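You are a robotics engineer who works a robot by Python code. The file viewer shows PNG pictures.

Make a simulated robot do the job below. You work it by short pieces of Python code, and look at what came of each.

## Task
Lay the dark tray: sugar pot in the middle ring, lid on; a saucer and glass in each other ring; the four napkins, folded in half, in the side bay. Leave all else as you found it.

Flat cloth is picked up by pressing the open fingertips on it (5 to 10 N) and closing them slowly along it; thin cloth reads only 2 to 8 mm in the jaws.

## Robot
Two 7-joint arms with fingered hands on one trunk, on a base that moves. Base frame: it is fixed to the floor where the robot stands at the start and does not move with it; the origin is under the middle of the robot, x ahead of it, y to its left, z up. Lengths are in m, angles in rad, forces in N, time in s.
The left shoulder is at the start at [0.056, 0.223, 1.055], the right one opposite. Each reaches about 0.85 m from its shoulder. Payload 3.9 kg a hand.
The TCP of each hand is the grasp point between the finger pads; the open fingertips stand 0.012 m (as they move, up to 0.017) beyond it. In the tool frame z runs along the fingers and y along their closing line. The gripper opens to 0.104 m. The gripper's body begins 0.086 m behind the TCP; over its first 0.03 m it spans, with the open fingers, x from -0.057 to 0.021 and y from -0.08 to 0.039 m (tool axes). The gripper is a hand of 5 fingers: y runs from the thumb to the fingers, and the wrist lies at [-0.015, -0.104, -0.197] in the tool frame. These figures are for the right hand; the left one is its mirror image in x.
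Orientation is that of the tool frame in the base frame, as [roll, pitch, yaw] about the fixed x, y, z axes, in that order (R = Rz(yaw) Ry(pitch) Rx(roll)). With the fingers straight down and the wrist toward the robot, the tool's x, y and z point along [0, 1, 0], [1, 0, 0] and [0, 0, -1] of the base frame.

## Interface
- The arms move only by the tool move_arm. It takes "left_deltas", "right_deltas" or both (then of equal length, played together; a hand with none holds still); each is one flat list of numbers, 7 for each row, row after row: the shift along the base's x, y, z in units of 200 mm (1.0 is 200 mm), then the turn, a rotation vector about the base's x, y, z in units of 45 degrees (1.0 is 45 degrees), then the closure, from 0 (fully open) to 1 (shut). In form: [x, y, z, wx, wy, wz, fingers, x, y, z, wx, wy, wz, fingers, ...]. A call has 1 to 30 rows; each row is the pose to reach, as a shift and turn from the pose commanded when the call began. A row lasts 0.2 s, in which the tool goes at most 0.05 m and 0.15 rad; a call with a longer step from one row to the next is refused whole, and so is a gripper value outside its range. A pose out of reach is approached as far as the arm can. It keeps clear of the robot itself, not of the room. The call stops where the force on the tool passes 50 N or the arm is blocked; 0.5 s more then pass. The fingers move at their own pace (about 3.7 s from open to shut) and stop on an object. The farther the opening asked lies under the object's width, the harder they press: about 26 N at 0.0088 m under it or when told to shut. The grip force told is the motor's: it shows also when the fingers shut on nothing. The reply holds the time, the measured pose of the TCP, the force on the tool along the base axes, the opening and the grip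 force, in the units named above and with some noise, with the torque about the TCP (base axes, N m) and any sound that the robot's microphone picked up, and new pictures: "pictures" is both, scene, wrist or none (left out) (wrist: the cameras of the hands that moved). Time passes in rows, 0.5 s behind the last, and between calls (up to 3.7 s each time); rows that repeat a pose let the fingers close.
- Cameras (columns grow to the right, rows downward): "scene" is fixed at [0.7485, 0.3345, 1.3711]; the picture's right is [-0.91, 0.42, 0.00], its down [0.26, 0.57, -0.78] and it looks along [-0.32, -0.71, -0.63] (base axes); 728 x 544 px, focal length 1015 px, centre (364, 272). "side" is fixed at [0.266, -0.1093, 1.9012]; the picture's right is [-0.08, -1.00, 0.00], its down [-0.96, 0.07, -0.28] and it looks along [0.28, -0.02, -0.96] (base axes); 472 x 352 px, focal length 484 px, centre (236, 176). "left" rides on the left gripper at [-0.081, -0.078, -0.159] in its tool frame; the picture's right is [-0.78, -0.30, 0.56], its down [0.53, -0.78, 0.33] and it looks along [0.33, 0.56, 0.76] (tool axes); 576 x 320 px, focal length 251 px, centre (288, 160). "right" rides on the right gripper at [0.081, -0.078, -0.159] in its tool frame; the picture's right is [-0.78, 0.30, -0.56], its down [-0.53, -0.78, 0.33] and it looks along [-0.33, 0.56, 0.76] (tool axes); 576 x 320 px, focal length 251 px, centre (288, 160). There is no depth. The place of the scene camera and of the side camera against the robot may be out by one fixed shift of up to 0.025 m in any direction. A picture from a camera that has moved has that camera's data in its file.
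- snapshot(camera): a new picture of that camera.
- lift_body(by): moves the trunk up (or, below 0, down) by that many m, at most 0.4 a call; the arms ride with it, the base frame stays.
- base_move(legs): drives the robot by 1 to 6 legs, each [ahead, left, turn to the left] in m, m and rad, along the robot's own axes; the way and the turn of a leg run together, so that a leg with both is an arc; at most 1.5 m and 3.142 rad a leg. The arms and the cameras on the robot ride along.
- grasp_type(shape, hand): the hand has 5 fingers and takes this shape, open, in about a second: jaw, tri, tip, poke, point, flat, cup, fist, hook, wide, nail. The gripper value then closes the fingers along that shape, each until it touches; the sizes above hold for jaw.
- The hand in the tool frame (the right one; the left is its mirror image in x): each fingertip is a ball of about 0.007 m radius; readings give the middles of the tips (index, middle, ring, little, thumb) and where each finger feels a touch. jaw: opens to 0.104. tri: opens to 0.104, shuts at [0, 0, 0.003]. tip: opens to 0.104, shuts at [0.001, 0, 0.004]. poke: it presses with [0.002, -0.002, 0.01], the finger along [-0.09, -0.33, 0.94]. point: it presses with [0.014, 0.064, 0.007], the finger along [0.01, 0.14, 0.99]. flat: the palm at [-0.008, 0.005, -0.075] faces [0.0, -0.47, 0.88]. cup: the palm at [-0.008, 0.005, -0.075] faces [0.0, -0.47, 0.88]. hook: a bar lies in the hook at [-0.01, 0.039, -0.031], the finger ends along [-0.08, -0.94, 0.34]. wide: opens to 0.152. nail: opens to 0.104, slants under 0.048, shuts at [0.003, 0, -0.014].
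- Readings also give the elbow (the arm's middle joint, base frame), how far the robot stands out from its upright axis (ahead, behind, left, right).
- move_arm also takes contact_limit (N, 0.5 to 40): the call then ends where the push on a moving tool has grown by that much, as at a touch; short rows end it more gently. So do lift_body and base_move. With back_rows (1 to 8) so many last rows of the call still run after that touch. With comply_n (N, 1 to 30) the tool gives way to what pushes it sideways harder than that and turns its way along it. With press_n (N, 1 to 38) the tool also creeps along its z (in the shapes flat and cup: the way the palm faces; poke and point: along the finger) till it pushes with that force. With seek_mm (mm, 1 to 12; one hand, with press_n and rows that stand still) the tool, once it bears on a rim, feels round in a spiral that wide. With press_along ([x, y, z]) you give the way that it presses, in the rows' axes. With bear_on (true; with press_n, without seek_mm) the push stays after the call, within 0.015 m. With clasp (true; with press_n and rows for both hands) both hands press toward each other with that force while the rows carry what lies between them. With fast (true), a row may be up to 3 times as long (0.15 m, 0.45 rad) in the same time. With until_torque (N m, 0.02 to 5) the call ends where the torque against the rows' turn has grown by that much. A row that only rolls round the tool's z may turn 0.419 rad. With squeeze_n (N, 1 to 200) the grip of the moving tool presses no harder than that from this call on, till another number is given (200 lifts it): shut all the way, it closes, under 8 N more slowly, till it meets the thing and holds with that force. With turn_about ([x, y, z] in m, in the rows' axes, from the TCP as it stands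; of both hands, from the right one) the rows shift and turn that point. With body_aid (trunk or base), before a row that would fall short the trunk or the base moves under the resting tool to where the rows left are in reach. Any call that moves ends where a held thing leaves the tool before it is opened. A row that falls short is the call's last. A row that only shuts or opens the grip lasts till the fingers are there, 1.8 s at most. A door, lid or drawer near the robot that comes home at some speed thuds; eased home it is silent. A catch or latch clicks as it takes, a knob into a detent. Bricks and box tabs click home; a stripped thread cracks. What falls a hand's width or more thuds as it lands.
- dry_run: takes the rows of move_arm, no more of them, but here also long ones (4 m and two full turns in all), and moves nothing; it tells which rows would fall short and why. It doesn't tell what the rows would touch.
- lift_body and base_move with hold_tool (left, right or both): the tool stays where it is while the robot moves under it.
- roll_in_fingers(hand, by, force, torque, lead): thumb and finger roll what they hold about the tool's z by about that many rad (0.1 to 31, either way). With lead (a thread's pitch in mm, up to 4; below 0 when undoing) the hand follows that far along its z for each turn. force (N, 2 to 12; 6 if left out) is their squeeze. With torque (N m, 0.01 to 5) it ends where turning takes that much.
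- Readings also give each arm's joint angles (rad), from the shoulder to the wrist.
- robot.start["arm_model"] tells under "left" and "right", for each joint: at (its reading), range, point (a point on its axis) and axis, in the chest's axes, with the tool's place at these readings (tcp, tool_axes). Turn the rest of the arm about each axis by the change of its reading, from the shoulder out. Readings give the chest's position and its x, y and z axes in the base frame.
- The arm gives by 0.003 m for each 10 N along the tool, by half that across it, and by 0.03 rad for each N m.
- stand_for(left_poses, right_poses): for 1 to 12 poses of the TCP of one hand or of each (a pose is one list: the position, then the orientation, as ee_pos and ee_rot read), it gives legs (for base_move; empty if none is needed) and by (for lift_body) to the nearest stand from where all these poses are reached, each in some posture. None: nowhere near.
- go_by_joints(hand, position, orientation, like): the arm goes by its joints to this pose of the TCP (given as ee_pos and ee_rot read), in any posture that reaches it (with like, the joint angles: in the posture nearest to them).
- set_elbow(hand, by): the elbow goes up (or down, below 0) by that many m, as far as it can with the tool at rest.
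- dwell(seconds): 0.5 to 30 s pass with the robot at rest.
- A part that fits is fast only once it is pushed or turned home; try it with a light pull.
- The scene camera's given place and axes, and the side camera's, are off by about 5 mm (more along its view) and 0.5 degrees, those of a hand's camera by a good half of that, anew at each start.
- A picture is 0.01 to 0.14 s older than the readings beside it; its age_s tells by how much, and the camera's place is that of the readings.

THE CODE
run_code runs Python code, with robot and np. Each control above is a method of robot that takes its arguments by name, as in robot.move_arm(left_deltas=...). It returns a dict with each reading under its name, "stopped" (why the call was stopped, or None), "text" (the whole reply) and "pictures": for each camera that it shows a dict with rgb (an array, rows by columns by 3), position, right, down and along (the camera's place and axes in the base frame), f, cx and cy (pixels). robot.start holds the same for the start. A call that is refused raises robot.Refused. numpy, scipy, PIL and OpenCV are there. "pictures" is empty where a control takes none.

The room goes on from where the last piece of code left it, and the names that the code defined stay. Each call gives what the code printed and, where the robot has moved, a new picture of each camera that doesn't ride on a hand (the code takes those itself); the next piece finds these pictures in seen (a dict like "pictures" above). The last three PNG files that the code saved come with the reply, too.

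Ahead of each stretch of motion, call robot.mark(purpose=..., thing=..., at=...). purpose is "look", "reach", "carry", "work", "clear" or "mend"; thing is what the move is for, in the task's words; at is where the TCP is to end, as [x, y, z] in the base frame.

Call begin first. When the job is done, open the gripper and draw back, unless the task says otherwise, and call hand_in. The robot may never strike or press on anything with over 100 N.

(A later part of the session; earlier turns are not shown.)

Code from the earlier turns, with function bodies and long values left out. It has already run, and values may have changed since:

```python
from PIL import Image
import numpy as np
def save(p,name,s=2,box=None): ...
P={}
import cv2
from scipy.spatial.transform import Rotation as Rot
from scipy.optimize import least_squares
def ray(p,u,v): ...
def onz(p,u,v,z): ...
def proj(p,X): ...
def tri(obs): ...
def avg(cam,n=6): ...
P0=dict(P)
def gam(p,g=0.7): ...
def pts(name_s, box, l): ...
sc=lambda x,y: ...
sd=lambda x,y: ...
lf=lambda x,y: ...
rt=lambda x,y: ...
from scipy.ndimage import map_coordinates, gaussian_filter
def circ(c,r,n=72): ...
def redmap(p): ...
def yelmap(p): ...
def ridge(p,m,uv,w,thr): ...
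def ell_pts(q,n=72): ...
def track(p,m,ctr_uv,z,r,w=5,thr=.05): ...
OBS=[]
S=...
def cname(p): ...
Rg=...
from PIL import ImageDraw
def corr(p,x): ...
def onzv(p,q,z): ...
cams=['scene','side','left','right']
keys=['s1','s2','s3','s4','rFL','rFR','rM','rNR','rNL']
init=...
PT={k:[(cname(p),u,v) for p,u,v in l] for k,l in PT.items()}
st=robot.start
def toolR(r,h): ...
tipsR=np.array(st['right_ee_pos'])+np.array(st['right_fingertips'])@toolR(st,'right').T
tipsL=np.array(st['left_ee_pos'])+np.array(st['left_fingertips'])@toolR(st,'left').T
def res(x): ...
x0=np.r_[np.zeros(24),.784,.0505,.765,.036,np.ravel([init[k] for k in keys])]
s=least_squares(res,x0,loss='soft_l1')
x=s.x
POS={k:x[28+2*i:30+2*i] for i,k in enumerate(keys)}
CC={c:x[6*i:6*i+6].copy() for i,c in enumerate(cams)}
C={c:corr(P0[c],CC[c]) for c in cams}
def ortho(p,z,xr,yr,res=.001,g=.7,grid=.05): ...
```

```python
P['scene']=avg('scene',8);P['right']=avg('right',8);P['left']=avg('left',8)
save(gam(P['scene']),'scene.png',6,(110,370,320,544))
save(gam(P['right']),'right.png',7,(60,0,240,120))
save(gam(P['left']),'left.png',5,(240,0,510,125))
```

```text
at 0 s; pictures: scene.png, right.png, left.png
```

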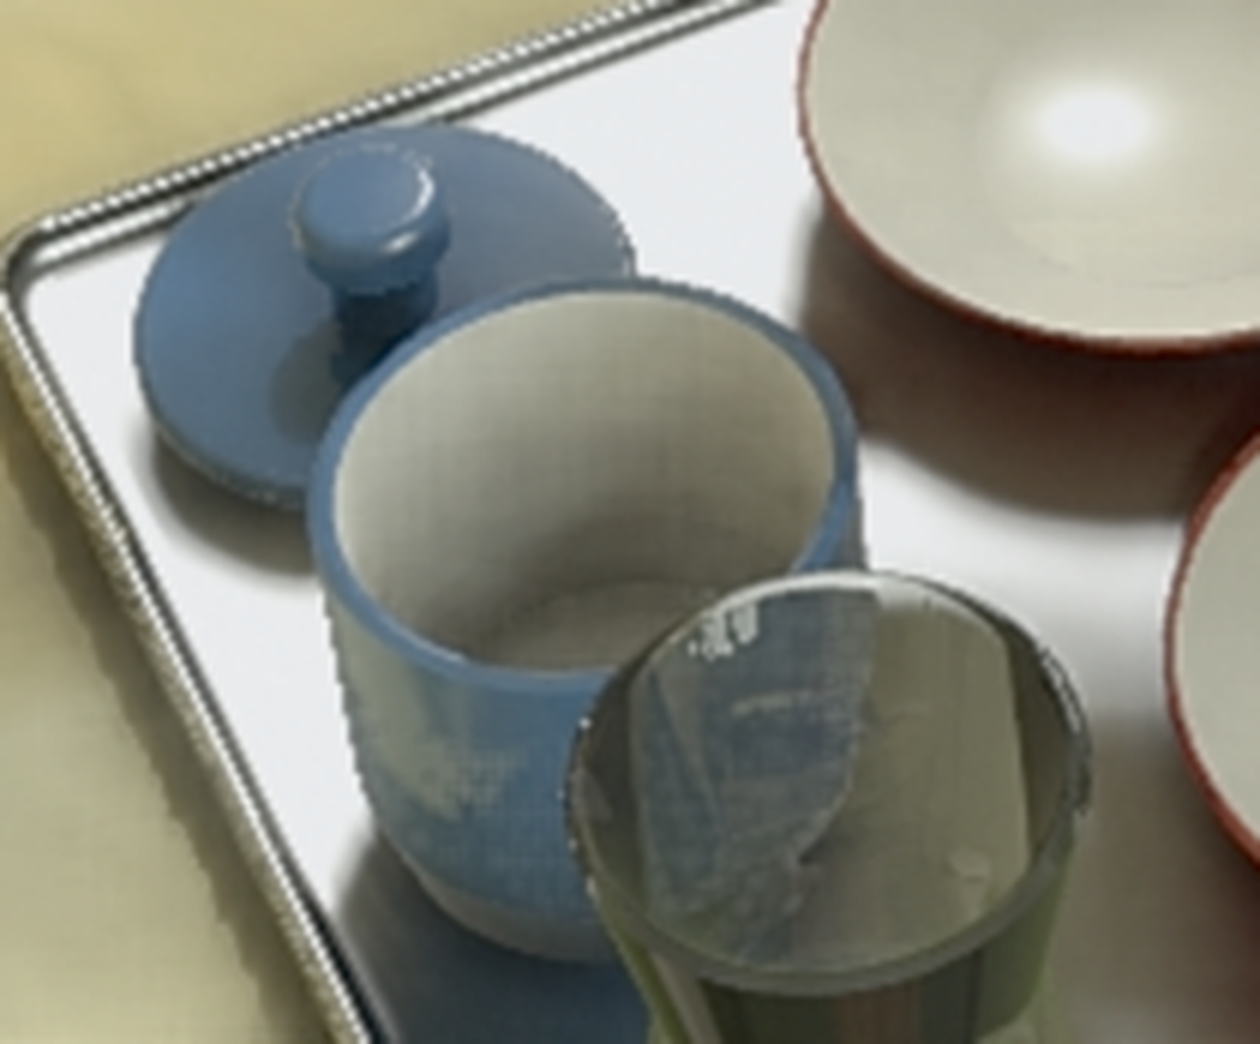

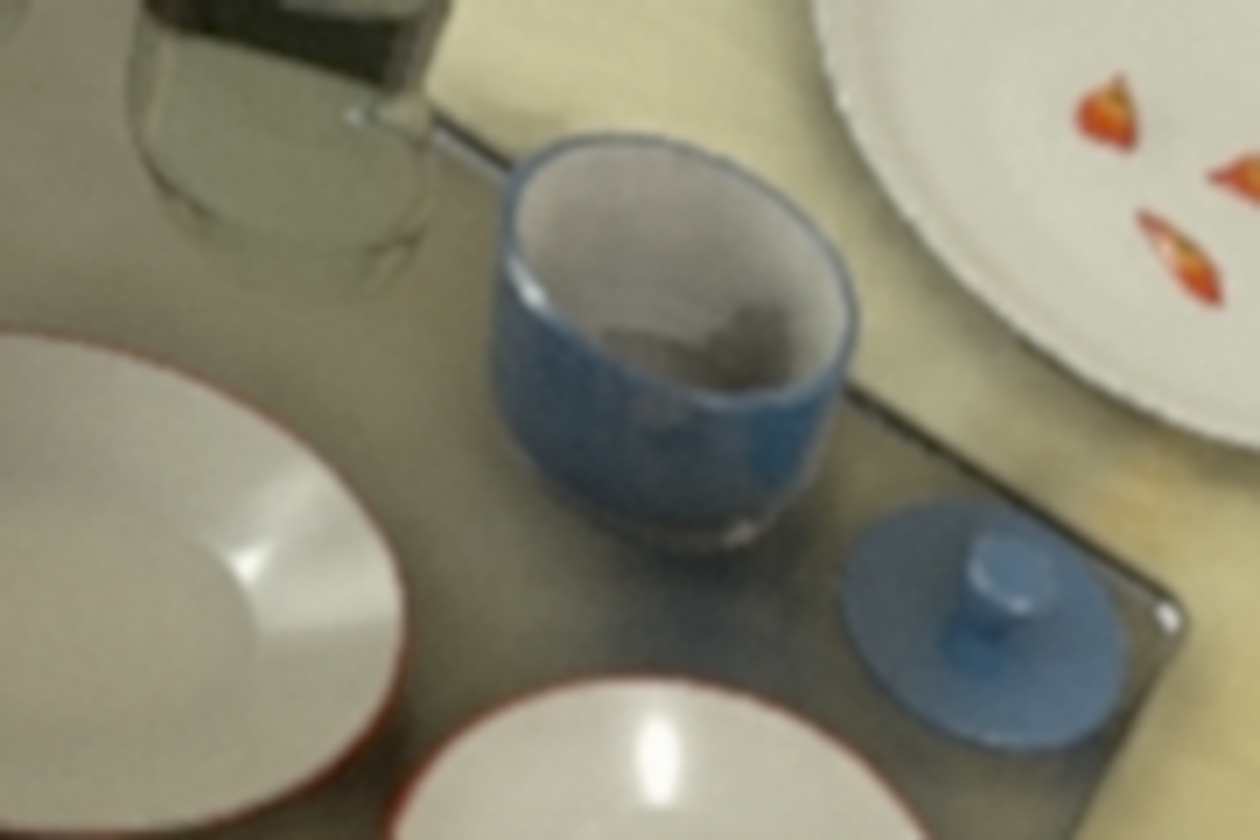

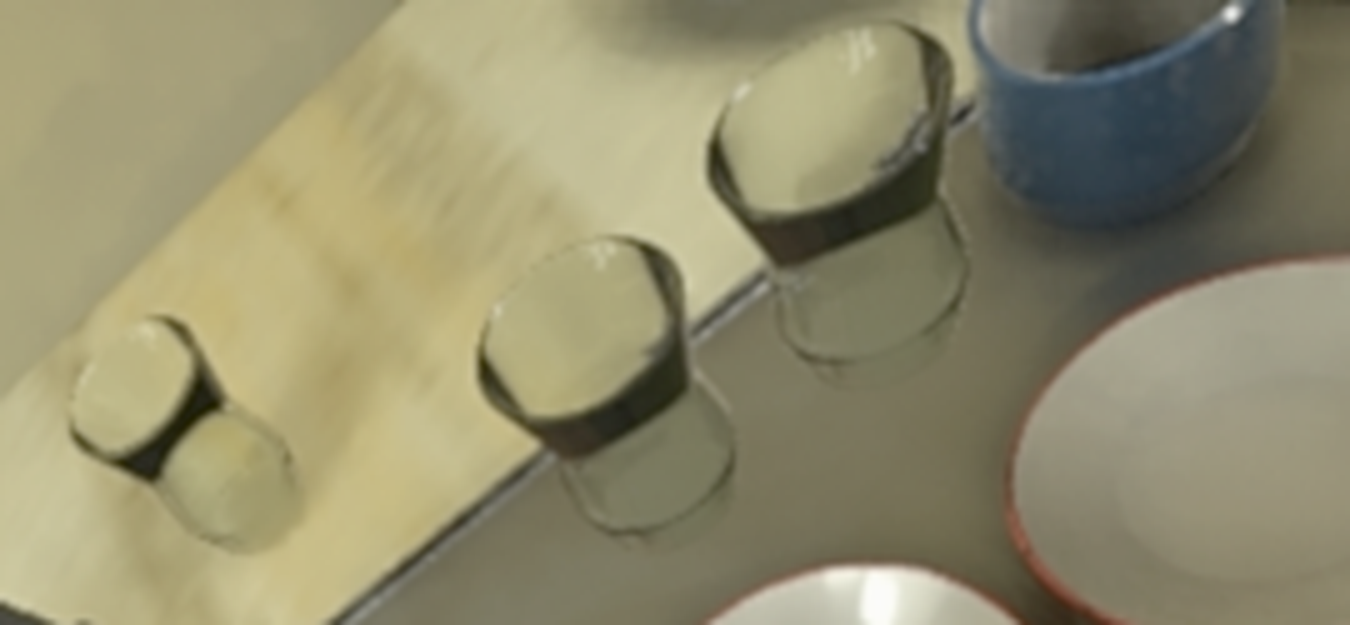

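```python
def fitc(obs,x0):
    def f(x):
        o=[]
        for p,q in obs:
            X=onzv(p,np.array(q,float),x[2]); o+=list(np.hypot(*(X[:,:2]-x[:2]).T)-x[3])
        return np.array(o)
    s=least_squares(f,x0); return s.x.round(4),round(float(np.sqrt(np.mean(s.fun**2))),4)
a=lambda l:(C['scene'],pts(6,(110,370),l)); b=lambda l:(C['right'],pts(7,(60,0),l)); c_=lambda l:(C['left'],pts(5,(240,0),l)); d_=lambda l:(C['side'],pts(5,(80,90),l))
print('pot rim',fitc([a([(310,510),(350,400),(450,315),(620,278),(760,315),(840,390),(860,460),(560,692),(450,672),(360,610)]),b([(505,215),(540,152),(620,133),(730,160),(820,235),(858,320),(825,385),(740,410),(640,385),(550,320)])],[.64,-.148,.825,.03]))
print('lid edge',fitc([a([(135,340),(170,235),(260,160),(400,124),(520,148),(610,210),(634,260),(170,430),(260,485)]),b([(840,590),(870,525),(950,498),(1100,590),(1127,660),(1095,728),(1020,750),(930,725),(860,660)])],[.646,-.22,.78,.03]))
print('knob top',fitc([a([(298,205),(320,165),(375,146),(425,165),(442,205),(420,245),(365,262),(315,245)]),b([(970,560),(1005,533),(1045,548),(1058,585),(1025,615),(985,598)])],[.646,-.22,.8,.008]))
print('glassA',fitc([a([(567,790),(600,690),(700,605),(850,570),(980,603),(1065,680),(1090,760),(1050,875),(940,965),(810,993),(690,965),(600,885)]),c_([(707,160),(740,90),(800,42),(880,20),(935,40),(955,85),(920,150),(850,205),(780,225),(730,205)])],[.635,-.075,.85,.027]))
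print('glassB',fitc([d_([(412,300),(430,262),(470,246),(510,262),(528,305),(512,348),(472,365),(432,347)]),c_([(476,365),(497,305),(550,255),(610,235),(660,250),(684,295),(665,355),(610,408),(545,428),(497,408)])],[.635,-.0,.85,.027]))
print('glassC',fitc([d_([(145,108),(160,68),(203,50),(243,66),(261,108),(245,150),(203,168),(162,150)]),c_([(68,415),(85,365),(120,328),(160,315),(190,335),(198,370),(170,430),(120,462),(82,448)])],[.745,.12,.85,.027]))
for nm,(u,v) in {'gA':(613/3,440/3),'gB':(522/3,453/3),'gC':(362/3,335/3),'gD':(190/3,408/3)}.items():
    print(nm,onz(C['side'],u,v,.85).round(4))
print('gC base',onz(C['side'],80+232/5,90+153/5,.79).round(4))
print('table corners',tri([(C['side'],857/3,110/3),(C['right'],575/2,66/2)]),onz(C['scene'],1228/2,380/2,.765))
print('near right tray corner',onz(C['scene'],1255/2,402/2,.799))
# --- motion helpers
def Ryaw(deg,pitch=0,roll=0):
    # fingers down, wrist toward the robot at yaw 0; pitch>0 leans the fingers toward tool +y
    B=np.array([[0,1,0],[1,0,0],[0,0,-1.]]).T
    return Rot.from_euler('z',deg,degrees=True).as_matrix()@B@Rot.from_euler('xy',[-pitch,roll],degrees=True).as_matrix()
CMD={h:[np.array(st[h+'_ee_pos']),toolR(st,h),0.] for h in ['left','right']}
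def row(h,p,R,g):
    p0,R0,_=CMD[h]
    return list((np.array(p)-p0)/.2)+list(Rot.from_matrix(R@R0.T).as_rotvec()/(np.pi/4))+[float(np.clip(g,0,1))]
def dry(h,poses):
    r=robot.dry_run(**{h+'_deltas':sum([row(h,p,R,0) for p,R in poses],[])}); return r['text']
print(dry('right',[([.641,-.148,.9],Ryaw(5)),([.641,-.148,.81],Ryaw(5)),([.6,-.12,.92],Ryaw(5)),([.286,.021,.92],Ryaw(45)),([.286,.021,.815],Ryaw(45))]))
for y in [5,20,45,90,135]:
    print(y,dry('right',[([.3,-.1,.92],Ryaw(y)),([.221,-.053,.92],Ryaw(y)),([.221,-.053,.79],Ryaw(y))]))
```

```text
pot rim (array([ 0.6409, -0.1488,  0.8248,  0.0313]), 0.0003)
lid edge (array([ 0.647 , -0.226 ,  0.7796,  0.0326]), 0.0006)
knob top (array([ 0.6474, -0.2257,  0.7995,  0.01  ]), 0.0006)
glassA (array([ 0.635 , -0.0761,  0.8514,  0.0275]), 0.0006)
glassB (array([ 0.6286, -0.0056,  0.8522,  0.0274]), 0.0008)
glassC (array([0.7354, 0.1134, 0.8483, 0.0284]), 0.0014)
gA [ 0.6341 -0.0743  0.85  ]
gB [ 0.6293 -0.0054  0.85  ]
gC [0.7347 0.113  0.85  ]
gD [0.6852 0.244  0.85  ]
gC base [0.737  0.1127 0.79  ]
table corners (array([ 0.94949979, -0.30011159,  0.76650394]), [array([-0.7,  0.2]), array([0.7, 0.4])]) [ 0.1313305  -0.36993253  0.765     ]
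near right tray corner [ 0.16492281 -0.3094086   0.799     ]
right hand would fall short: row 5 (row 5: joint 4 at its end (1 is at the shoulder); short by 0.07 m and 0.0 rad; another posture of the arm reaches the last pose; with body_aid the robot looks for a place from which the rows are in reach)
right fingertips at the last pose, as now bent (base frame): [[0.322, 0.067, 0.813], [0.334, 0.056, 0.812], [0.346, 0.044, 0.816], [0.356, 0.032, 0.835], [0.243, -0.02, 0.814]]
5 right hand would fall short: row 1, 2, 3 (row 1: joint 4 at its end (1 is at the shoulder); short by 0.144 m and 0.052 rad; the last pose is in reach with the trunk moved by 0.1 m; with body_aid the robot looks for a place from which the rows are in reach)
right fingertips at the last pose, as now bent (base frame): [[0.277, -0.041, 0.788], [0.28, -0.058, 0.787], [0.281, -0.075, 0.791], [0.28, -0.09, 0.81], [0.161, -0.057, 0.789]]
20 right hand would fall short: row 1, 2, 3 (row 1: joint 4 at its end (1 is at the shoulder); short by 0.136 m and 0.157 rad; the last pose is in reach with the trunk moved by 0.1 m; with body_aid the robot looks for a place from which the rows are in reach)
right fingertips at the last pose, as now bent (base frame): [[0.272, -0.027, 0.788], [0.279, -0.042, 0.787], [0.285, -0.058, 0.791], [0.288, -0.073, 0.81], [0.165, -0.072, 0.789]]
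45 right hand would fall short: row 1, 2, 3 (row 1: joint 4 at its end (1 is at the shoulder); short by 0.111 m and 0.297 rad; the last pose is in reach with the trunk moved by 0.1 m; with body_aid the robot looks for a place from which the rows are in reach)
right fingertips at the last pose, as now bent (base frame): [[0.257, -0.007, 0.788], [0.269, -0.018, 0.787], [0.281, -0.03, 0.791], [0.291, -0.042, 0.81], [0.178, -0.094, 0.789]]
90 right hand would fall short: row 2, 3 (row 2: joint 4 at its end (1 is at the shoulder); short by 0.048 m and 0.0 rad; the last pose is in reach with the trunk moved by 0.05 m; with body_aid the robot looks for a place from which the rows are in reach)
right fingertips at the last pose, as now bent (base frame): [[0.214, 0.006, 0.788], [0.231, 0.007, 0.787], [0.248, 0.007, 0.791], [0.263, 0.005, 0.81], [0.22, -0.111, 0.789]]
135 every row is in reach
right fingertips at the last pose, as now bent (base frame): [[0.175, -0.015, 0.788], [0.186, -0.003, 0.787], [0.198, 0.01, 0.791], [0.21, 0.019, 0.81], [0.262, -0.094, 0.789]]
at 0 s; pictures: scene, side
```

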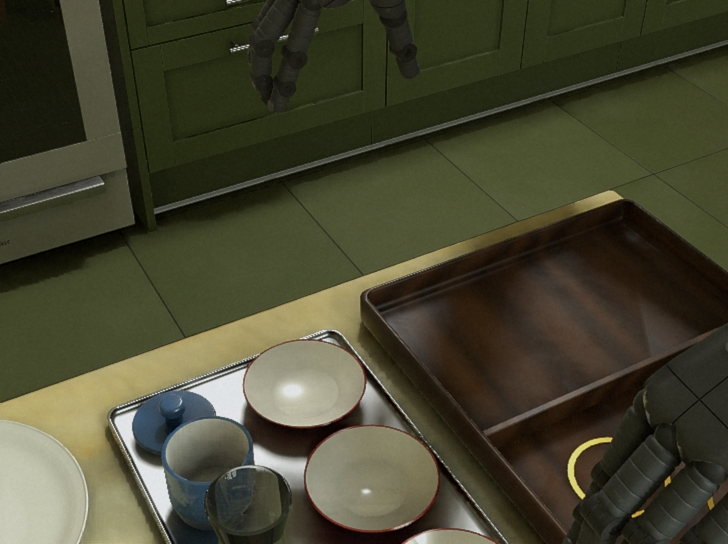

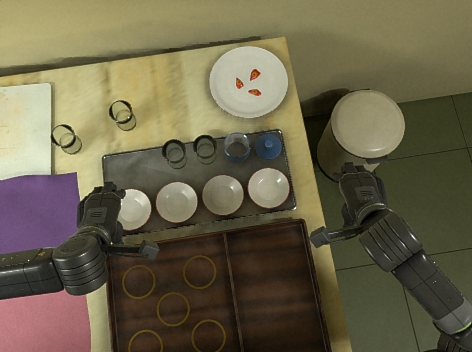

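```python
def pose(p,R): return list(map(float,p))+list(map(float,Rot.from_matrix(R).as_euler('xyz')))
rp=[([.641,-.149,.81],5),([.641,-.149,.92],5),([.647,-.226,.795],5),([.286,.021,.815],50),([.286,.021,.92],50),([.221,-.053,.79],15),([.221,-.053,.90],15),([.221,-.053,.97],60),([.362,-.042,.79],40)]
lp=[([.735,.113,.83],-5),([.735,.113,.93],-5),([.685,.244,.83],0),([.211,.084,.79],-5),([.211,.084,.9],-5),([.211,.084,.97],-50)]
print(robot.stand_for(right_poses=[pose(p,Ryaw(y)) for p,y in rp])['text'])
print(robot.stand_for(right_poses=[pose(p,Ryaw(y)) for p,y in rp],left_poses=[pose(p,Ryaw(y)) for p,y in lp])['text'])
AM=st['arm_model']
def fk(h,q,chest=None):
    m=AM[h]; T=np.eye(4); pts_=[]
    for i in range(7):
        a=np.array(m['axis'][i]);a=a/np.linalg.norm(a);p=np.array(m['point'][i])
        pts_.append((T@np.r_[p,1])[:3])
        R=Rot.from_rotvec(a*(q[i]-m['at'][i])).as_matrix();M=np.eye(4);M[:3,:3]=R;M[:3,3]=p-R@p;T=T@M
    pos=(T@np.r_[m['tcp'],1])[:3];R=T[:3,:3]@np.array(m['tool_axes']).T
    cp,ca=chest if chest else (np.array(st['chest position']),np.array(st['chest axes']).T)
    return cp+ca@pos,ca@R,cp+np.array(pts_)@ca.T
for h in ['left','right']:
    p,R,J=fk(h,st[h+'_joint angles']);print(p,Rot.from_matrix(R).as_euler('xyz'),J.round(3))
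```

```text
legs: [[-0.075, -0.15, 0.0], [0.0, 0.0, 0.262]]
by: 0.0
legs: None
by: None
[0.46009057 0.09976856 0.94628545] [-3.14129039e+00  6.15667873e-04  1.57224980e+00] [[0.056 0.154 1.055]
 [0.056 0.223 1.055]
 [0.133 0.284 1.062]
 [0.325 0.41  1.082]
 [0.348 0.316 1.104]
 [0.356 0.115 1.144]
 [0.389 0.115 1.1  ]]
[ 0.45454827 -0.34237318  0.97063799] [-3.14012761e+00 -5.63333005e-04  1.56939271e+00] [[ 0.056 -0.154  1.055]
 [ 0.056 -0.223  1.055]
 [ 0.084 -0.315  1.035]
 [ 0.165 -0.528  0.999]
 [ 0.233 -0.483  1.055]
 [ 0.35  -0.357  1.168]
 [ 0.383 -0.357  1.124]]
at 0 s; pictures: scene, side
```

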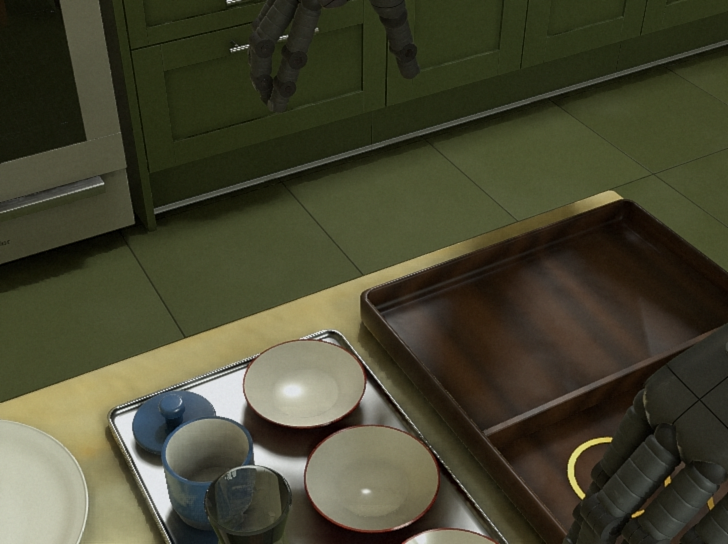

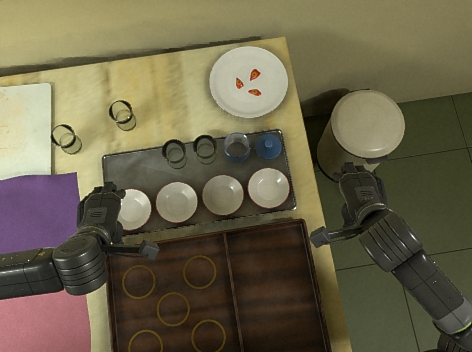

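```python
for q4 in [.035,.3,.6,.9,2.2,2.4,2.513]:
    q=list(st['right_joint angles']);q[3]=q4;p,R,J=fk('right',q);print(q4,np.linalg.norm(J[5]-J[1]).round(3))
def wd(h,p,R,base=(0,0,0)):
    s=1 if h=='left' else -1
    w=np.array(p)+R@np.array([s*.015,-.104,-.197])
    sh=np.r_[np.array(base[:2])+Rot.from_euler('z',base[2]).as_matrix()[:2,:2]@[.056,s*.223],1.055]
    return round(float(np.linalg.norm(w-sh)),3)
L=[('right',[.641,-.149,.81],5),('right',[.647,-.226,.797],5),('right',[.635,-.076,.84],5),('right',[.629,-.005,.84],5),('left',[.629,-.005,.84],-15),('right',[.286,.021,.85],50),('right',[.211,.084,.85],50),('right',[.362,-.042,.85],50),('left',[.221,-.053,.85],-40),('left',[.351,.095,.85],-40)]
for b in [(-.06,0,0),(-.08,0,0),(-.08,0,.078),(-.09,0,.078),(-.1,0,.078)]:
    print(b,[wd(h,p,Ryaw(y),b) for h,p,y in L])
for b in [(-.08,0,.078),(-.09,0,.078)]:
  pass
print(robot.stand_for(right_poses=[pose(p,Ryaw(y)) for h,p,y in L if h=='right'],left_poses=[pose(p,Ryaw(y)) for h,p,y in L[5:] if h=='left'])['text'])
```

```text
0.035 0.631
0.3 0.629
0.6 0.614
0.9 0.585
2.2 0.322
2.4 0.267
2.513 0.234
(-0.06, 0, 0) [0.547, 0.553, 0.551, 0.565, 0.568, 0.281, 0.27, 0.324, 0.251, 0.289]
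(-0.08, 0, 0) [0.567, 0.573, 0.57, 0.584, 0.587, 0.298, 0.282, 0.343, 0.264, 0.309]
(-0.08, 0, 0.078) [0.549, 0.556, 0.553, 0.566, 0.605, 0.281, 0.268, 0.325, 0.279, 0.327]
(-0.09, 0, 0.078) [0.559, 0.566, 0.562, 0.576, 0.614, 0.289, 0.274, 0.335, 0.286, 0.337]
(-0.1, 0, 0.078) [0.569, 0.576, 0.572, 0.585, 0.624, 0.298, 0.28, 0.345, 0.293, 0.347]
legs: [[0.0, 0.0, 0.262]]
by: 0.1
at 0 s; pictures: scene, side
```

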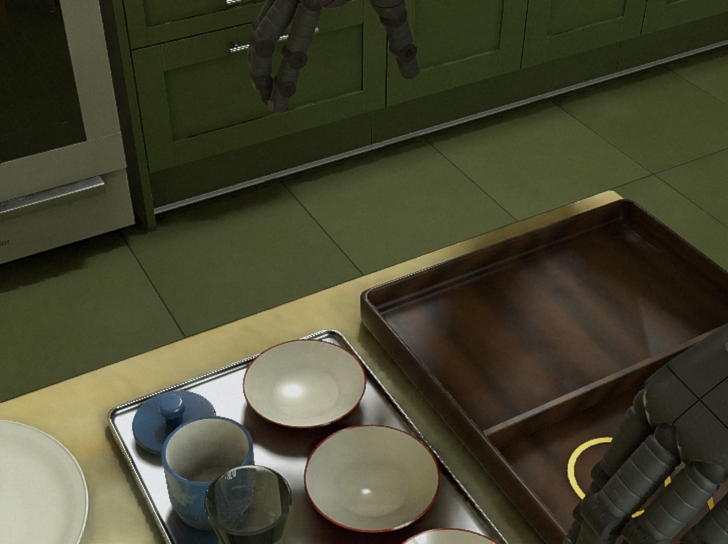

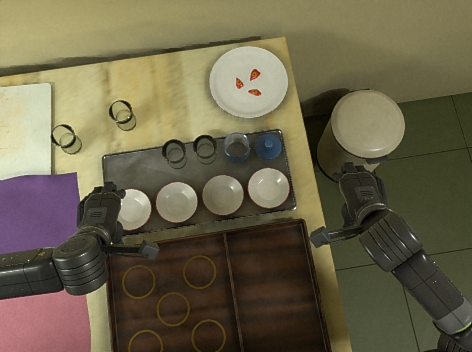

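```python
from scipy.spatial.transform import Slerp
LAST={}
def sync(r,hands=('left','right'),force=True):
    LAST['r']=r
    for h in hands:
        CMD[h][0]=np.array(r[h+'_ee_pos']); CMD[h][1]=toolR(r,h)
def show(r,hs=('left','right'),tips=False):
    print('t',r['t'],'stopped',r['stopped'])
    for h in hs:
        R=toolR(r,h); print(' ',h,r[h+'_ee_pos'],'yaw %.1f'%np.degrees(np.arctan2(R[1,1],R[0,1])),'z',R[:,2].round(3),'F',r[h+'_ft_force'],'w',r[h+'_grip_width'],'gf',r[h+'_gripper_force'],'elbow',r[h+'_elbow'])
        if tips: print('   tips',r[h+'_fingertips'])
    known=('t:','left_ee','right_ee','left_ft','right_ft','left_torque','right_torque','left_grip','right_grip','left_shape','right_shape','left_fingertips','right_fingertips','left_joint','right_joint','left_elbow','right_elbow','trunk travel','robot x','stands out','chest ')
    for l in r['text'].split('\n'):
        if l.strip() and not l.startswith(known): print('  >',l)
def dense(h,wps,blend=.04):
    W=[(CMD[h][0],CMD[h][1],CMD[h][2])]
    for w in wps: W.append((np.array(w[0],float),W[-1][1] if w[1] is None else w[1],W[-1][2] if w[2] is None else w[2]))
    n=len(W); sl=Slerp(np.arange(n),Rot.from_matrix([w[1] for w in W]))
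    u=np.linspace(0,n-1,(n-1)*100+1); Pw=np.array([w[0] for w in W])
    lin=lambda t:np.stack([np.interp(t,np.arange(n),Pw[:,k]) for k in range(3)],-1)
    Pp=lin(u); Ls=np.linalg.norm(np.diff(Pw,axis=0),axis=1)
    for i in range(1,n-1):
        if min(Ls[i-1],Ls[i])<1e-4: continue
        a=min(.5,blend/Ls[i-1]);b=min(.5,blend/Ls[i]); m=(u>=i-a)&(u<=i+b)
        t=np.where(u[m]<i,.5*(u[m]-i+a)/a,.5+.5*(u[m]-i)/b)[:,None]
        Pp[m]=(1-t)**2*lin(i-a)+2*t*(1-t)*Pw[i]+t**2*lin(i+b)
    Rr=sl(u); G=np.interp(u,np.arange(n),[w[2] for w in W])
    return Pp,Rr,G
def plan(paths,v=.04,w=.12,blend=.04,ease=(2,2),nmin=1):
    D={}
    for h,wps in paths.items():
        Pp,Rr,G=dense(h,wps,blend)
        c=np.maximum(np.linalg.norm(np.diff(Pp,axis=0),axis=1)/v,(Rr[1:]*Rr[:-1].inv()).magnitude()/w)
        c=np.maximum(c,np.abs(np.diff(G))/.06)
        D[h]=(Pp,Rr,G,np.r_[0,np.cumsum(c+1e-9)])
    T=max(d[3][-1] for d in D.values())
    n=max(nmin,1)
    while True:
        k=np.arange(n); sp=np.minimum(1,np.minimum((k+1)/(ease[0]+1),(n-k)/(ease[1]+1)))
        if sp.sum()/sp.max()>=T or n>200: break
        n+=1
    f=np.cumsum(sp)/sp.sum(); out={}
    for h,(Pp,Rr,G,c) in D.items():
        idx=np.interp(f*c[-1],c,np.arange(len(c))); sl=Slerp(np.arange(len(c)),Rr); ar=np.arange(len(c))
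        out[h]=[(np.array([np.interp(i,ar,Pp[:,k]) for k in range(3)]),sl(min(i,len(c)-1)).as_matrix(),float(np.interp(i,ar,G))) for i in idx]
    return out
def deltas(rows): return {h+'_deltas':sum([row(h,*x) for x in l],[]) for h,l in rows.items()}
def check(rows):
    n=len(next(iter(rows.values()))); idx=np.unique(np.linspace(0,n-1,min(n,30)).round().astype(int))
    t=robot.dry_run(**deltas({h:[l[i] for i in idx] for h,l in rows.items()}))['text']
    return n,[l for l in t.split('\n') if 'fingertips' not in l]
def run(rows,**kw):
    n=len(next(iter(rows.values()))); k=int(np.ceil(n/30)); cuts=np.linspace(0,n,k+1).round().astype(int)
    for a,b in zip(cuts[:-1],cuts[1:]):
        kk=dict(kw)
        if b<n: kk.pop('pictures',None)
        r=robot.move_arm(**deltas({h:l[a:b] for h,l in rows.items()}),**kk); LAST['r']=r
        for h,l in rows.items():
            p,R,g=l[b-1]; CMD[h]=[p,R,g]
            if r['stopped'] or 'press_n' in kw or np.linalg.norm(p-r[h+'_ee_pos'])>.004: CMD[h][0]=np.array(r[h+'_ee_pos'])
            if (Rot.from_matrix(R@toolR(r,h).T).magnitude()>.04): CMD[h][1]=toolR(r,h)
        if r['stopped']: break
    return r
def go(paths,v=.04,w=.12,blend=.04,ease=(2,2),nmin=1,safe=True,**kw):
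    rows=plan(paths,v,w,blend,ease,nmin)
    if safe:
        n,t=check(rows)
        if any('short' in l for l in t): raise RuntimeError(str(t))
    return run(rows,**kw)
def grip(h,g,n=1,**kw):
    return run({h:[(CMD[h][0],CMD[h][1],g)]*n},**kw)
def G(w,full=.104): return 1-w/full
robot.mark(purpose='reach',thing='sugar pot',at=[.641,-.149,.808])
r=robot.base_move(legs=[[-.10,0,.078]]); sync(r); show(r); print(r['robot x, y, heading'],r['chest position'],r['stands out'])
r=robot.grasp_type(shape='tri',hand='right'); show(r,['right'],True)
P['left']=avg('left',3); save(gam(P['left']),'left.png',2)
```

```text
t 1.8 stopped None
  left [0.3508, 0.1297, 0.9444] yaw 4.4 z [-0.004  0.002 -1.   ] F [0.0, -0.4, -0.1] w 0.1037 gf 0.0 elbow [0.191, 0.429, 1.082]
  right [0.3798, -0.311, 0.9688] yaw 4.3 z [-0.004  0.002 -1.   ] F [0.0, 0.1, -0.5] w 0.1037 gf 0.1 elbow [0.103, -0.517, 0.999]
[-0.1017, -0.0041, 0.075] [-0.0835, -0.0033, 1.061] [0.54, 0.42, 0.48, 0.61]
t 2.7 stopped None
  right [0.3791, -0.3111, 0.9693] yaw 4.3 z [-0.004  0.002 -1.   ] F [-0.1, 0.0, -0.5] w 0.1022 gf 0.0 elbow [0.103, -0.517, 1.0]
   tips [[0.0087, 0.0573, 0.0031], [-0.0088, 0.0581, 0.0042], [-0.0259, -0.0082, -0.0521], [-0.037, -0.0095, -0.0564], [0.0003, -0.0591, 0.002]]
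at 3 s; pictures: scene, side, left.png
```

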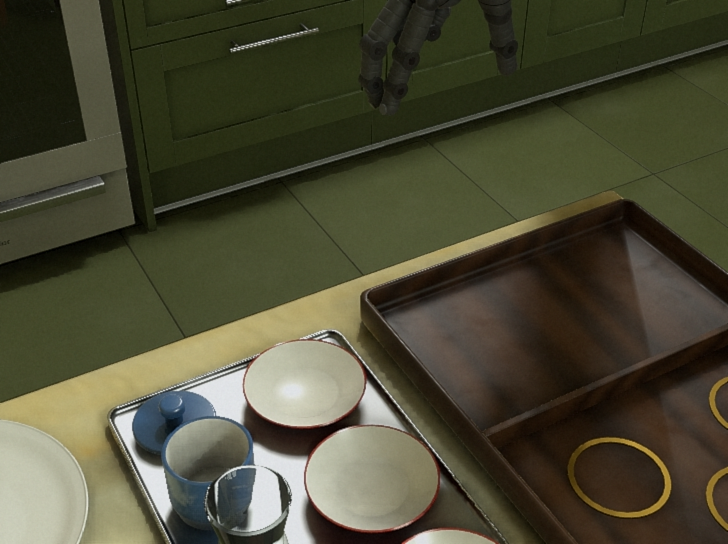

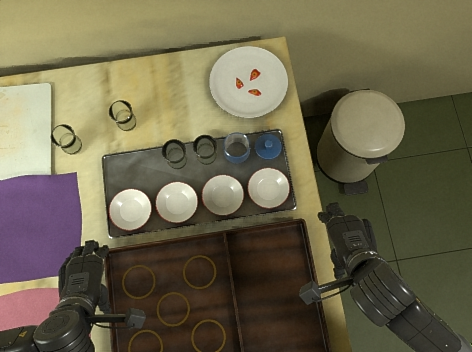

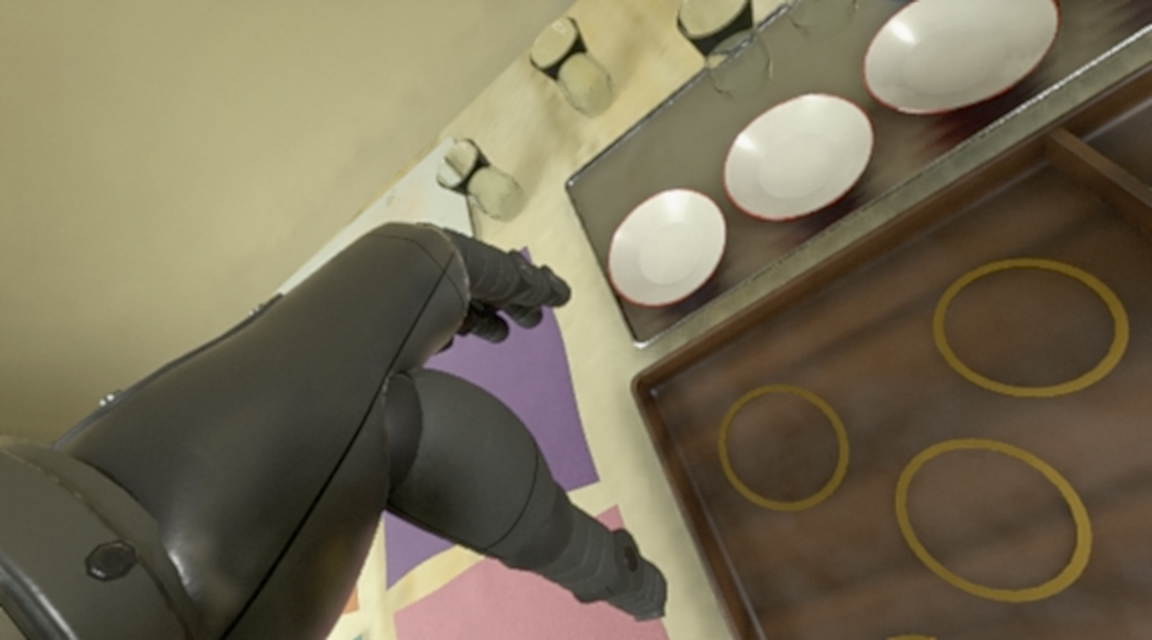

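```python
VIEWS=[(k,cn,P0[cn],q) for k,cn,q in OBS]
ZS,RS,ZR,RR=x[24:28]
def add_views(cn,p,ks):
    pc=corr(p,CC[cn])
    for k in ks:
        z,rr,m,thr=(ZS,RS,redmap(p),.06) if k[0]=='s' else (ZR,RR,yelmap(p),.25)
        uv=proj(pc,circ([*POS[k],z],rr)); q=ridge(pc,m,uv,3.5 if cn=='side' else 6,thr)
        if len(q)>25:
            e=np.hypot(*(onzv(pc,q,z)[:,:2]-POS[k]).T)-rr
            print(cn,k,len(q),'rms',e.std().round(4)); VIEWS.append((k,cn,p,q))
def BA():
    global x,POS,CC,ZS,RS,ZR,RR,C
    def res(x):
        X6={c:x[6*i:6*i+6] for i,c in enumerate(cams)}
        zs,rs,zr,rr=x[24:28]; o=[]
        for k,cn,p,q in VIEWS:
            i=keys.index(k); c=x[28+2*i:30+2*i]; z,r=(zs,rs) if k[0]=='s' else (zr,rr)
            X=onzv(corr(p,X6[cn]),q,z); o+=list((np.hypot(*(X[:,:2]-c).T)-r)/.002)
        Cn={c:corr(P0[c],X6[c]) for c in cams}
        for k,l in PT.items():
            X,_=tri([(Cn[c],u,v) for c,u,v in l])
            for c,u,v in l: o+=list((proj(Cn[c],X)-[u,v])/1.5)
        for i,c in enumerate(cams):
            o+=list(x[6*i:6*i+3]/(.012 if i<2 else .002)); o+=list(x[6*i+3:6*i+6]/(.007 if i<2 else .004))
        return np.array(o)
    s=least_squares(res,x,loss='soft_l1'); x=s.x
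    ZS,RS,ZR,RR=x[24:28]; POS={k:x[28+2*i:30+2*i] for i,k in enumerate(keys)}
    CC={c:x[6*i:6*i+6].copy() for i,c in enumerate(cams)}; C={c:corr(P0[c],CC[c]) for c in cams}
    print(x[:24].reshape(4,6).round(4),x[24:28].round(4),{k:v.round(4).tolist() for k,v in POS.items()})
def cam(cn,n=3): return corr(avg(cn,n),CC[cn])
for cn in cams:
    p=avg(cn,4); P[cn]=p; add_views(cn,p,keys if cn in('left','right') else ['rFR','s1'] )
BA()
print('pot rim',fitc([a([(310,510),(350,400),(450,315),(620,278),(760,315),(840,390),(860,460),(560,692),(450,672),(360,610)]),b([(505,215),(540,152),(620,133),(730,160),(820,235),(858,320),(825,385),(740,410),(640,385),(550,320)])],[.64,-.148,.825,.03]))
save(gam(P['right']),'right.png',2)
```

```text
scene rFR 72 rms 0.0005
side rFR 69 rms 0.0002
side s1 69 rms 0.0004
left s1 66 rms 0.001
left s2 69 rms 0.0011
left s3 48 rms 0.0011
left rFL 72 rms 0.0015
left rFR 72 rms 0.0014
left rM 72 rms 0.0014
right s2 38 rms 0.0016
right s3 65 rms 0.0011
right s4 70 rms 0.0013
[[ 0.0046  0.0026  0.0053 -0.0019 -0.0014 -0.0067]
 [ 0.0045 -0.0007  0.0038 -0.0083  0.0042  0.0013]
 [-0.0008 -0.0006  0.0048 -0.0055  0.0038 -0.004 ]
 [ 0.0024  0.0014 -0.0008 -0.0035 -0.0096 -0.0044]] [0.7799 0.0508 0.7678 0.0356] {'s1': [0.5174, 0.1117], 's2': [0.5263, 0.0017], 's3': [0.5352, -0.1083], 's4': [0.5442, -0.2183], 'rFL': [0.3495, 0.0981], 'rFR': [0.3607, -0.0416], 'rM': [0.2833, 0.0225], 'rNR': [0.2173, -0.053], 'rNL': [0.2061, 0.0867]}
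Traceback (most recent call last):
  File "code11", line 35, in <module>
    print('pot rim',fitc([a([(310,510),(350,400),(450,315),(620,278),(760,315),(840,390),(860,460),(560,692),(450,672),(360,610)]),b([(505,215),(540,152),(620,133),(730,160),(820,235),(858,320),(825,385),(740,410),(640,385),(550,320)])],[.64,-.148,.825,.03]))
                                                                                                                                   ~^^^^^^^^^^^^^^^^^^^^^^^^^^^^^^^^^^^^^^^^^^^^^^^^^^^^^^^^^^^^^^^^^^^^^^^^^^^^^^^^^^^^^^^^^^^^^^^^^^^^^^^
TypeError: 'tuple' object is not callable
at 3 s; pictures: none, as the robot has not moved
```

```python
def refit():
    A=lambda l:(C['scene'],pts(6,(110,370),l)); B=lambda l:(C['right'],pts(7,(60,0),l)); Cl=lambda l:(C['left'],pts(5,(240,0),l)); D=lambda l:(C['side'],pts(5,(80,90),l))
    o={}
    o['pot']=fitc([A([(310,510),(350,400),(450,315),(620,278),(760,315),(840,390),(860,460),(560,692),(450,672),(360,610)]),B([(505,215),(540,152),(620,133),(730,160),(820,235),(858,320),(825,385),(740,410),(640,385),(550,320)])],[.64,-.148,.825,.03])
    o['lid']=fitc([A([(135,340),(170,235),(260,160),(400,124),(520,148),(610,210),(634,260),(170,430),(260,485)]),B([(840,590),(870,525),(950,498),(1100,590),(1127,660),(1095,728),(1020,750),(930,725),(860,660)])],[.646,-.22,.78,.03])
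    o['knob']=fitc([A([(298,205),(320,165),(375,146),(425,165),(442,205),(420,245),(365,262),(315,245)]),B([(970,560),(1005,533),(1045,548),(1058,585),(1025,615),(985,598)])],[.646,-.22,.8,.008])
    o['gA']=fitc([A([(567,790),(600,690),(700,605),(850,570),(980,603),(1065,680),(1090,760),(1050,875),(940,965),(810,993),(690,965),(600,885)]),Cl([(707,160),(740,90),(800,42),(880,20),(935,40),(955,85),(920,150),(850,205),(780,225),(730,205)])],[.635,-.075,.85,.027])
    o['gB']=fitc([D([(412,300),(430,262),(470,246),(510,262),(528,305),(512,348),(472,365),(432,347)]),Cl([(476,365),(497,305),(550,255),(610,235),(660,250),(684,295),(665,355),(610,408),(545,428),(497,408)])],[.635,-.0,.85,.027])
    o['gC']=fitc([D([(145,108),(160,68),(203,50),(243,66),(261,108),(245,150),(203,168),(162,150)]),Cl([(68,415),(85,365),(120,328),(160,315),(190,335),(198,370),(170,430),(120,462),(82,448)])],[.745,.12,.85,.027])
    for k,v in o.items(): print(k,v)
    return o
OB=refit()
for k,l in PT.items(): print(k,tri([(C[c],u,v) for c,u,v in l]))
print('table',tri([(C['side'],857/3,110/3),(C['right'],575/2,66/2)]))
pot=OB['pot'][0]
robot.mark(purpose='reach',thing='sugar pot',at=[pot[0],pot[1],.80])
rows=plan({'right':[([.56,-.19,.93],Ryaw(4.5),G(.095)),([pot[0],pot[1],.875],Ryaw(4.5),G(.095))],'left':[([.42,.30,.95],Ryaw(-25),0)]})
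print(check(rows))
r=run(rows); show(r)
def overlay(p,name,circles=(),points=(),s=2,box=None,g=.7):
    im=Image.fromarray(gam(p,g)['rgb']); ox,oy=(box[:2] if box else (0,0))
    if box: im=im.crop(box)
    im=im.resize((int(im.width*s),int(im.height*s)),Image.LANCZOS); d=ImageDraw.Draw(im)
    for c in circles:
        for u,v in proj(p,circ(c[:3],c[3],48)): u=(u-ox)*s;v=(v-oy)*s; d.ellipse([u-1.2,v-1.2,u+1.2,v+1.2],fill='cyan')
    for X in points:
        u,v=proj(p,X);u=(u-ox)*s;v=(v-oy)*s; d.line([u-5,v,u+5,v],fill='red'); d.line([u,v-5,u,v+5],fill='red')
    im.save(name)
def tips(h,r=None):
    r=r or LAST['r']; return np.array(r[h+'_ee_pos'])+np.array(r[h+'_fingertips'])@toolR(r,h).T
pr=cam('right'); overlay(pr,'right.png',[OB['pot'][0],OB['lid'][0],OB['gA'][0],[*POS['s3'],ZS,RS],[*POS['s4'],ZS,RS]],tips('right'),2.5)
pl=cam('left'); save(gam(pl),'left.png',2)
ps=cam('scene'); overlay(ps,'scene.png',[OB['pot'][0]],tips('right'),3,(60,230,400,544))
```

```text
pot (array([ 0.6444, -0.1494,  0.8169,  0.0317]), 0.0004)
lid (array([ 0.6508, -0.2279,  0.7711,  0.0331]), 0.0008)
knob (array([ 0.6511, -0.2275,  0.7913,  0.0101]), 0.0006)
gA (array([ 0.6381, -0.0753,  0.844 ,  0.0279]), 0.0006)
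gB (array([ 0.632 , -0.0038,  0.8446,  0.0278]), 0.0008)
gC (array([0.7413, 0.1177, 0.8391, 0.0288]), 0.0014)
knob (array([ 0.65054394, -0.22544876,  0.79616574]), [array([1.8, 0.2]), array([-0.6, -0.2]), array([1.2, 0.5])])
potrim (array([ 0.64440261, -0.14895463,  0.81673244]), [array([0.8, 1. ]), array([-0.2,  0.7]), array([ 1.6, -0.6])])
tc (array([ 0.45902532, -0.28952468,  0.79025851]), [array([-0.3, -0.4]), array([-0.8, -0.4]), array([0.3, 1.5])])
stc (array([ 0.49228977, -0.27759565,  0.76737676]), [array([1.6, 0.5]), array([ 0.1, -0.4]), array([0.3, 0.1])])
table (array([ 0.96214827, -0.30303424,  0.75310539]), [array([-1.1,  0.3]), array([1.1, 0.6])])
(11, ['every row is in reach'])
t 6.1 stopped None
  left [0.4184, 0.3013, 0.9506] yaw -24.9 z [-0.002 -0.004 -1.   ] F [0.0, -0.3, -0.2] w 0.1037 gf 0.1 elbow [0.086, 0.516, 1.057]
  right [0.6433, -0.148, 0.8765] yaw 4.3 z [-0.004 -0.    -1.   ] F [0.1, -0.3, -0.4] w 0.0961 gf 0.0 elbow [0.281, -0.3, 0.979]
  > left joints allow a turn about the tool's z of: [2.443, -3.142]
  > right joints allow a turn about the tool's z of: [1.047, -0.873]
at 6 s; pictures: scene, side, right.png, left.png, scene.png
```

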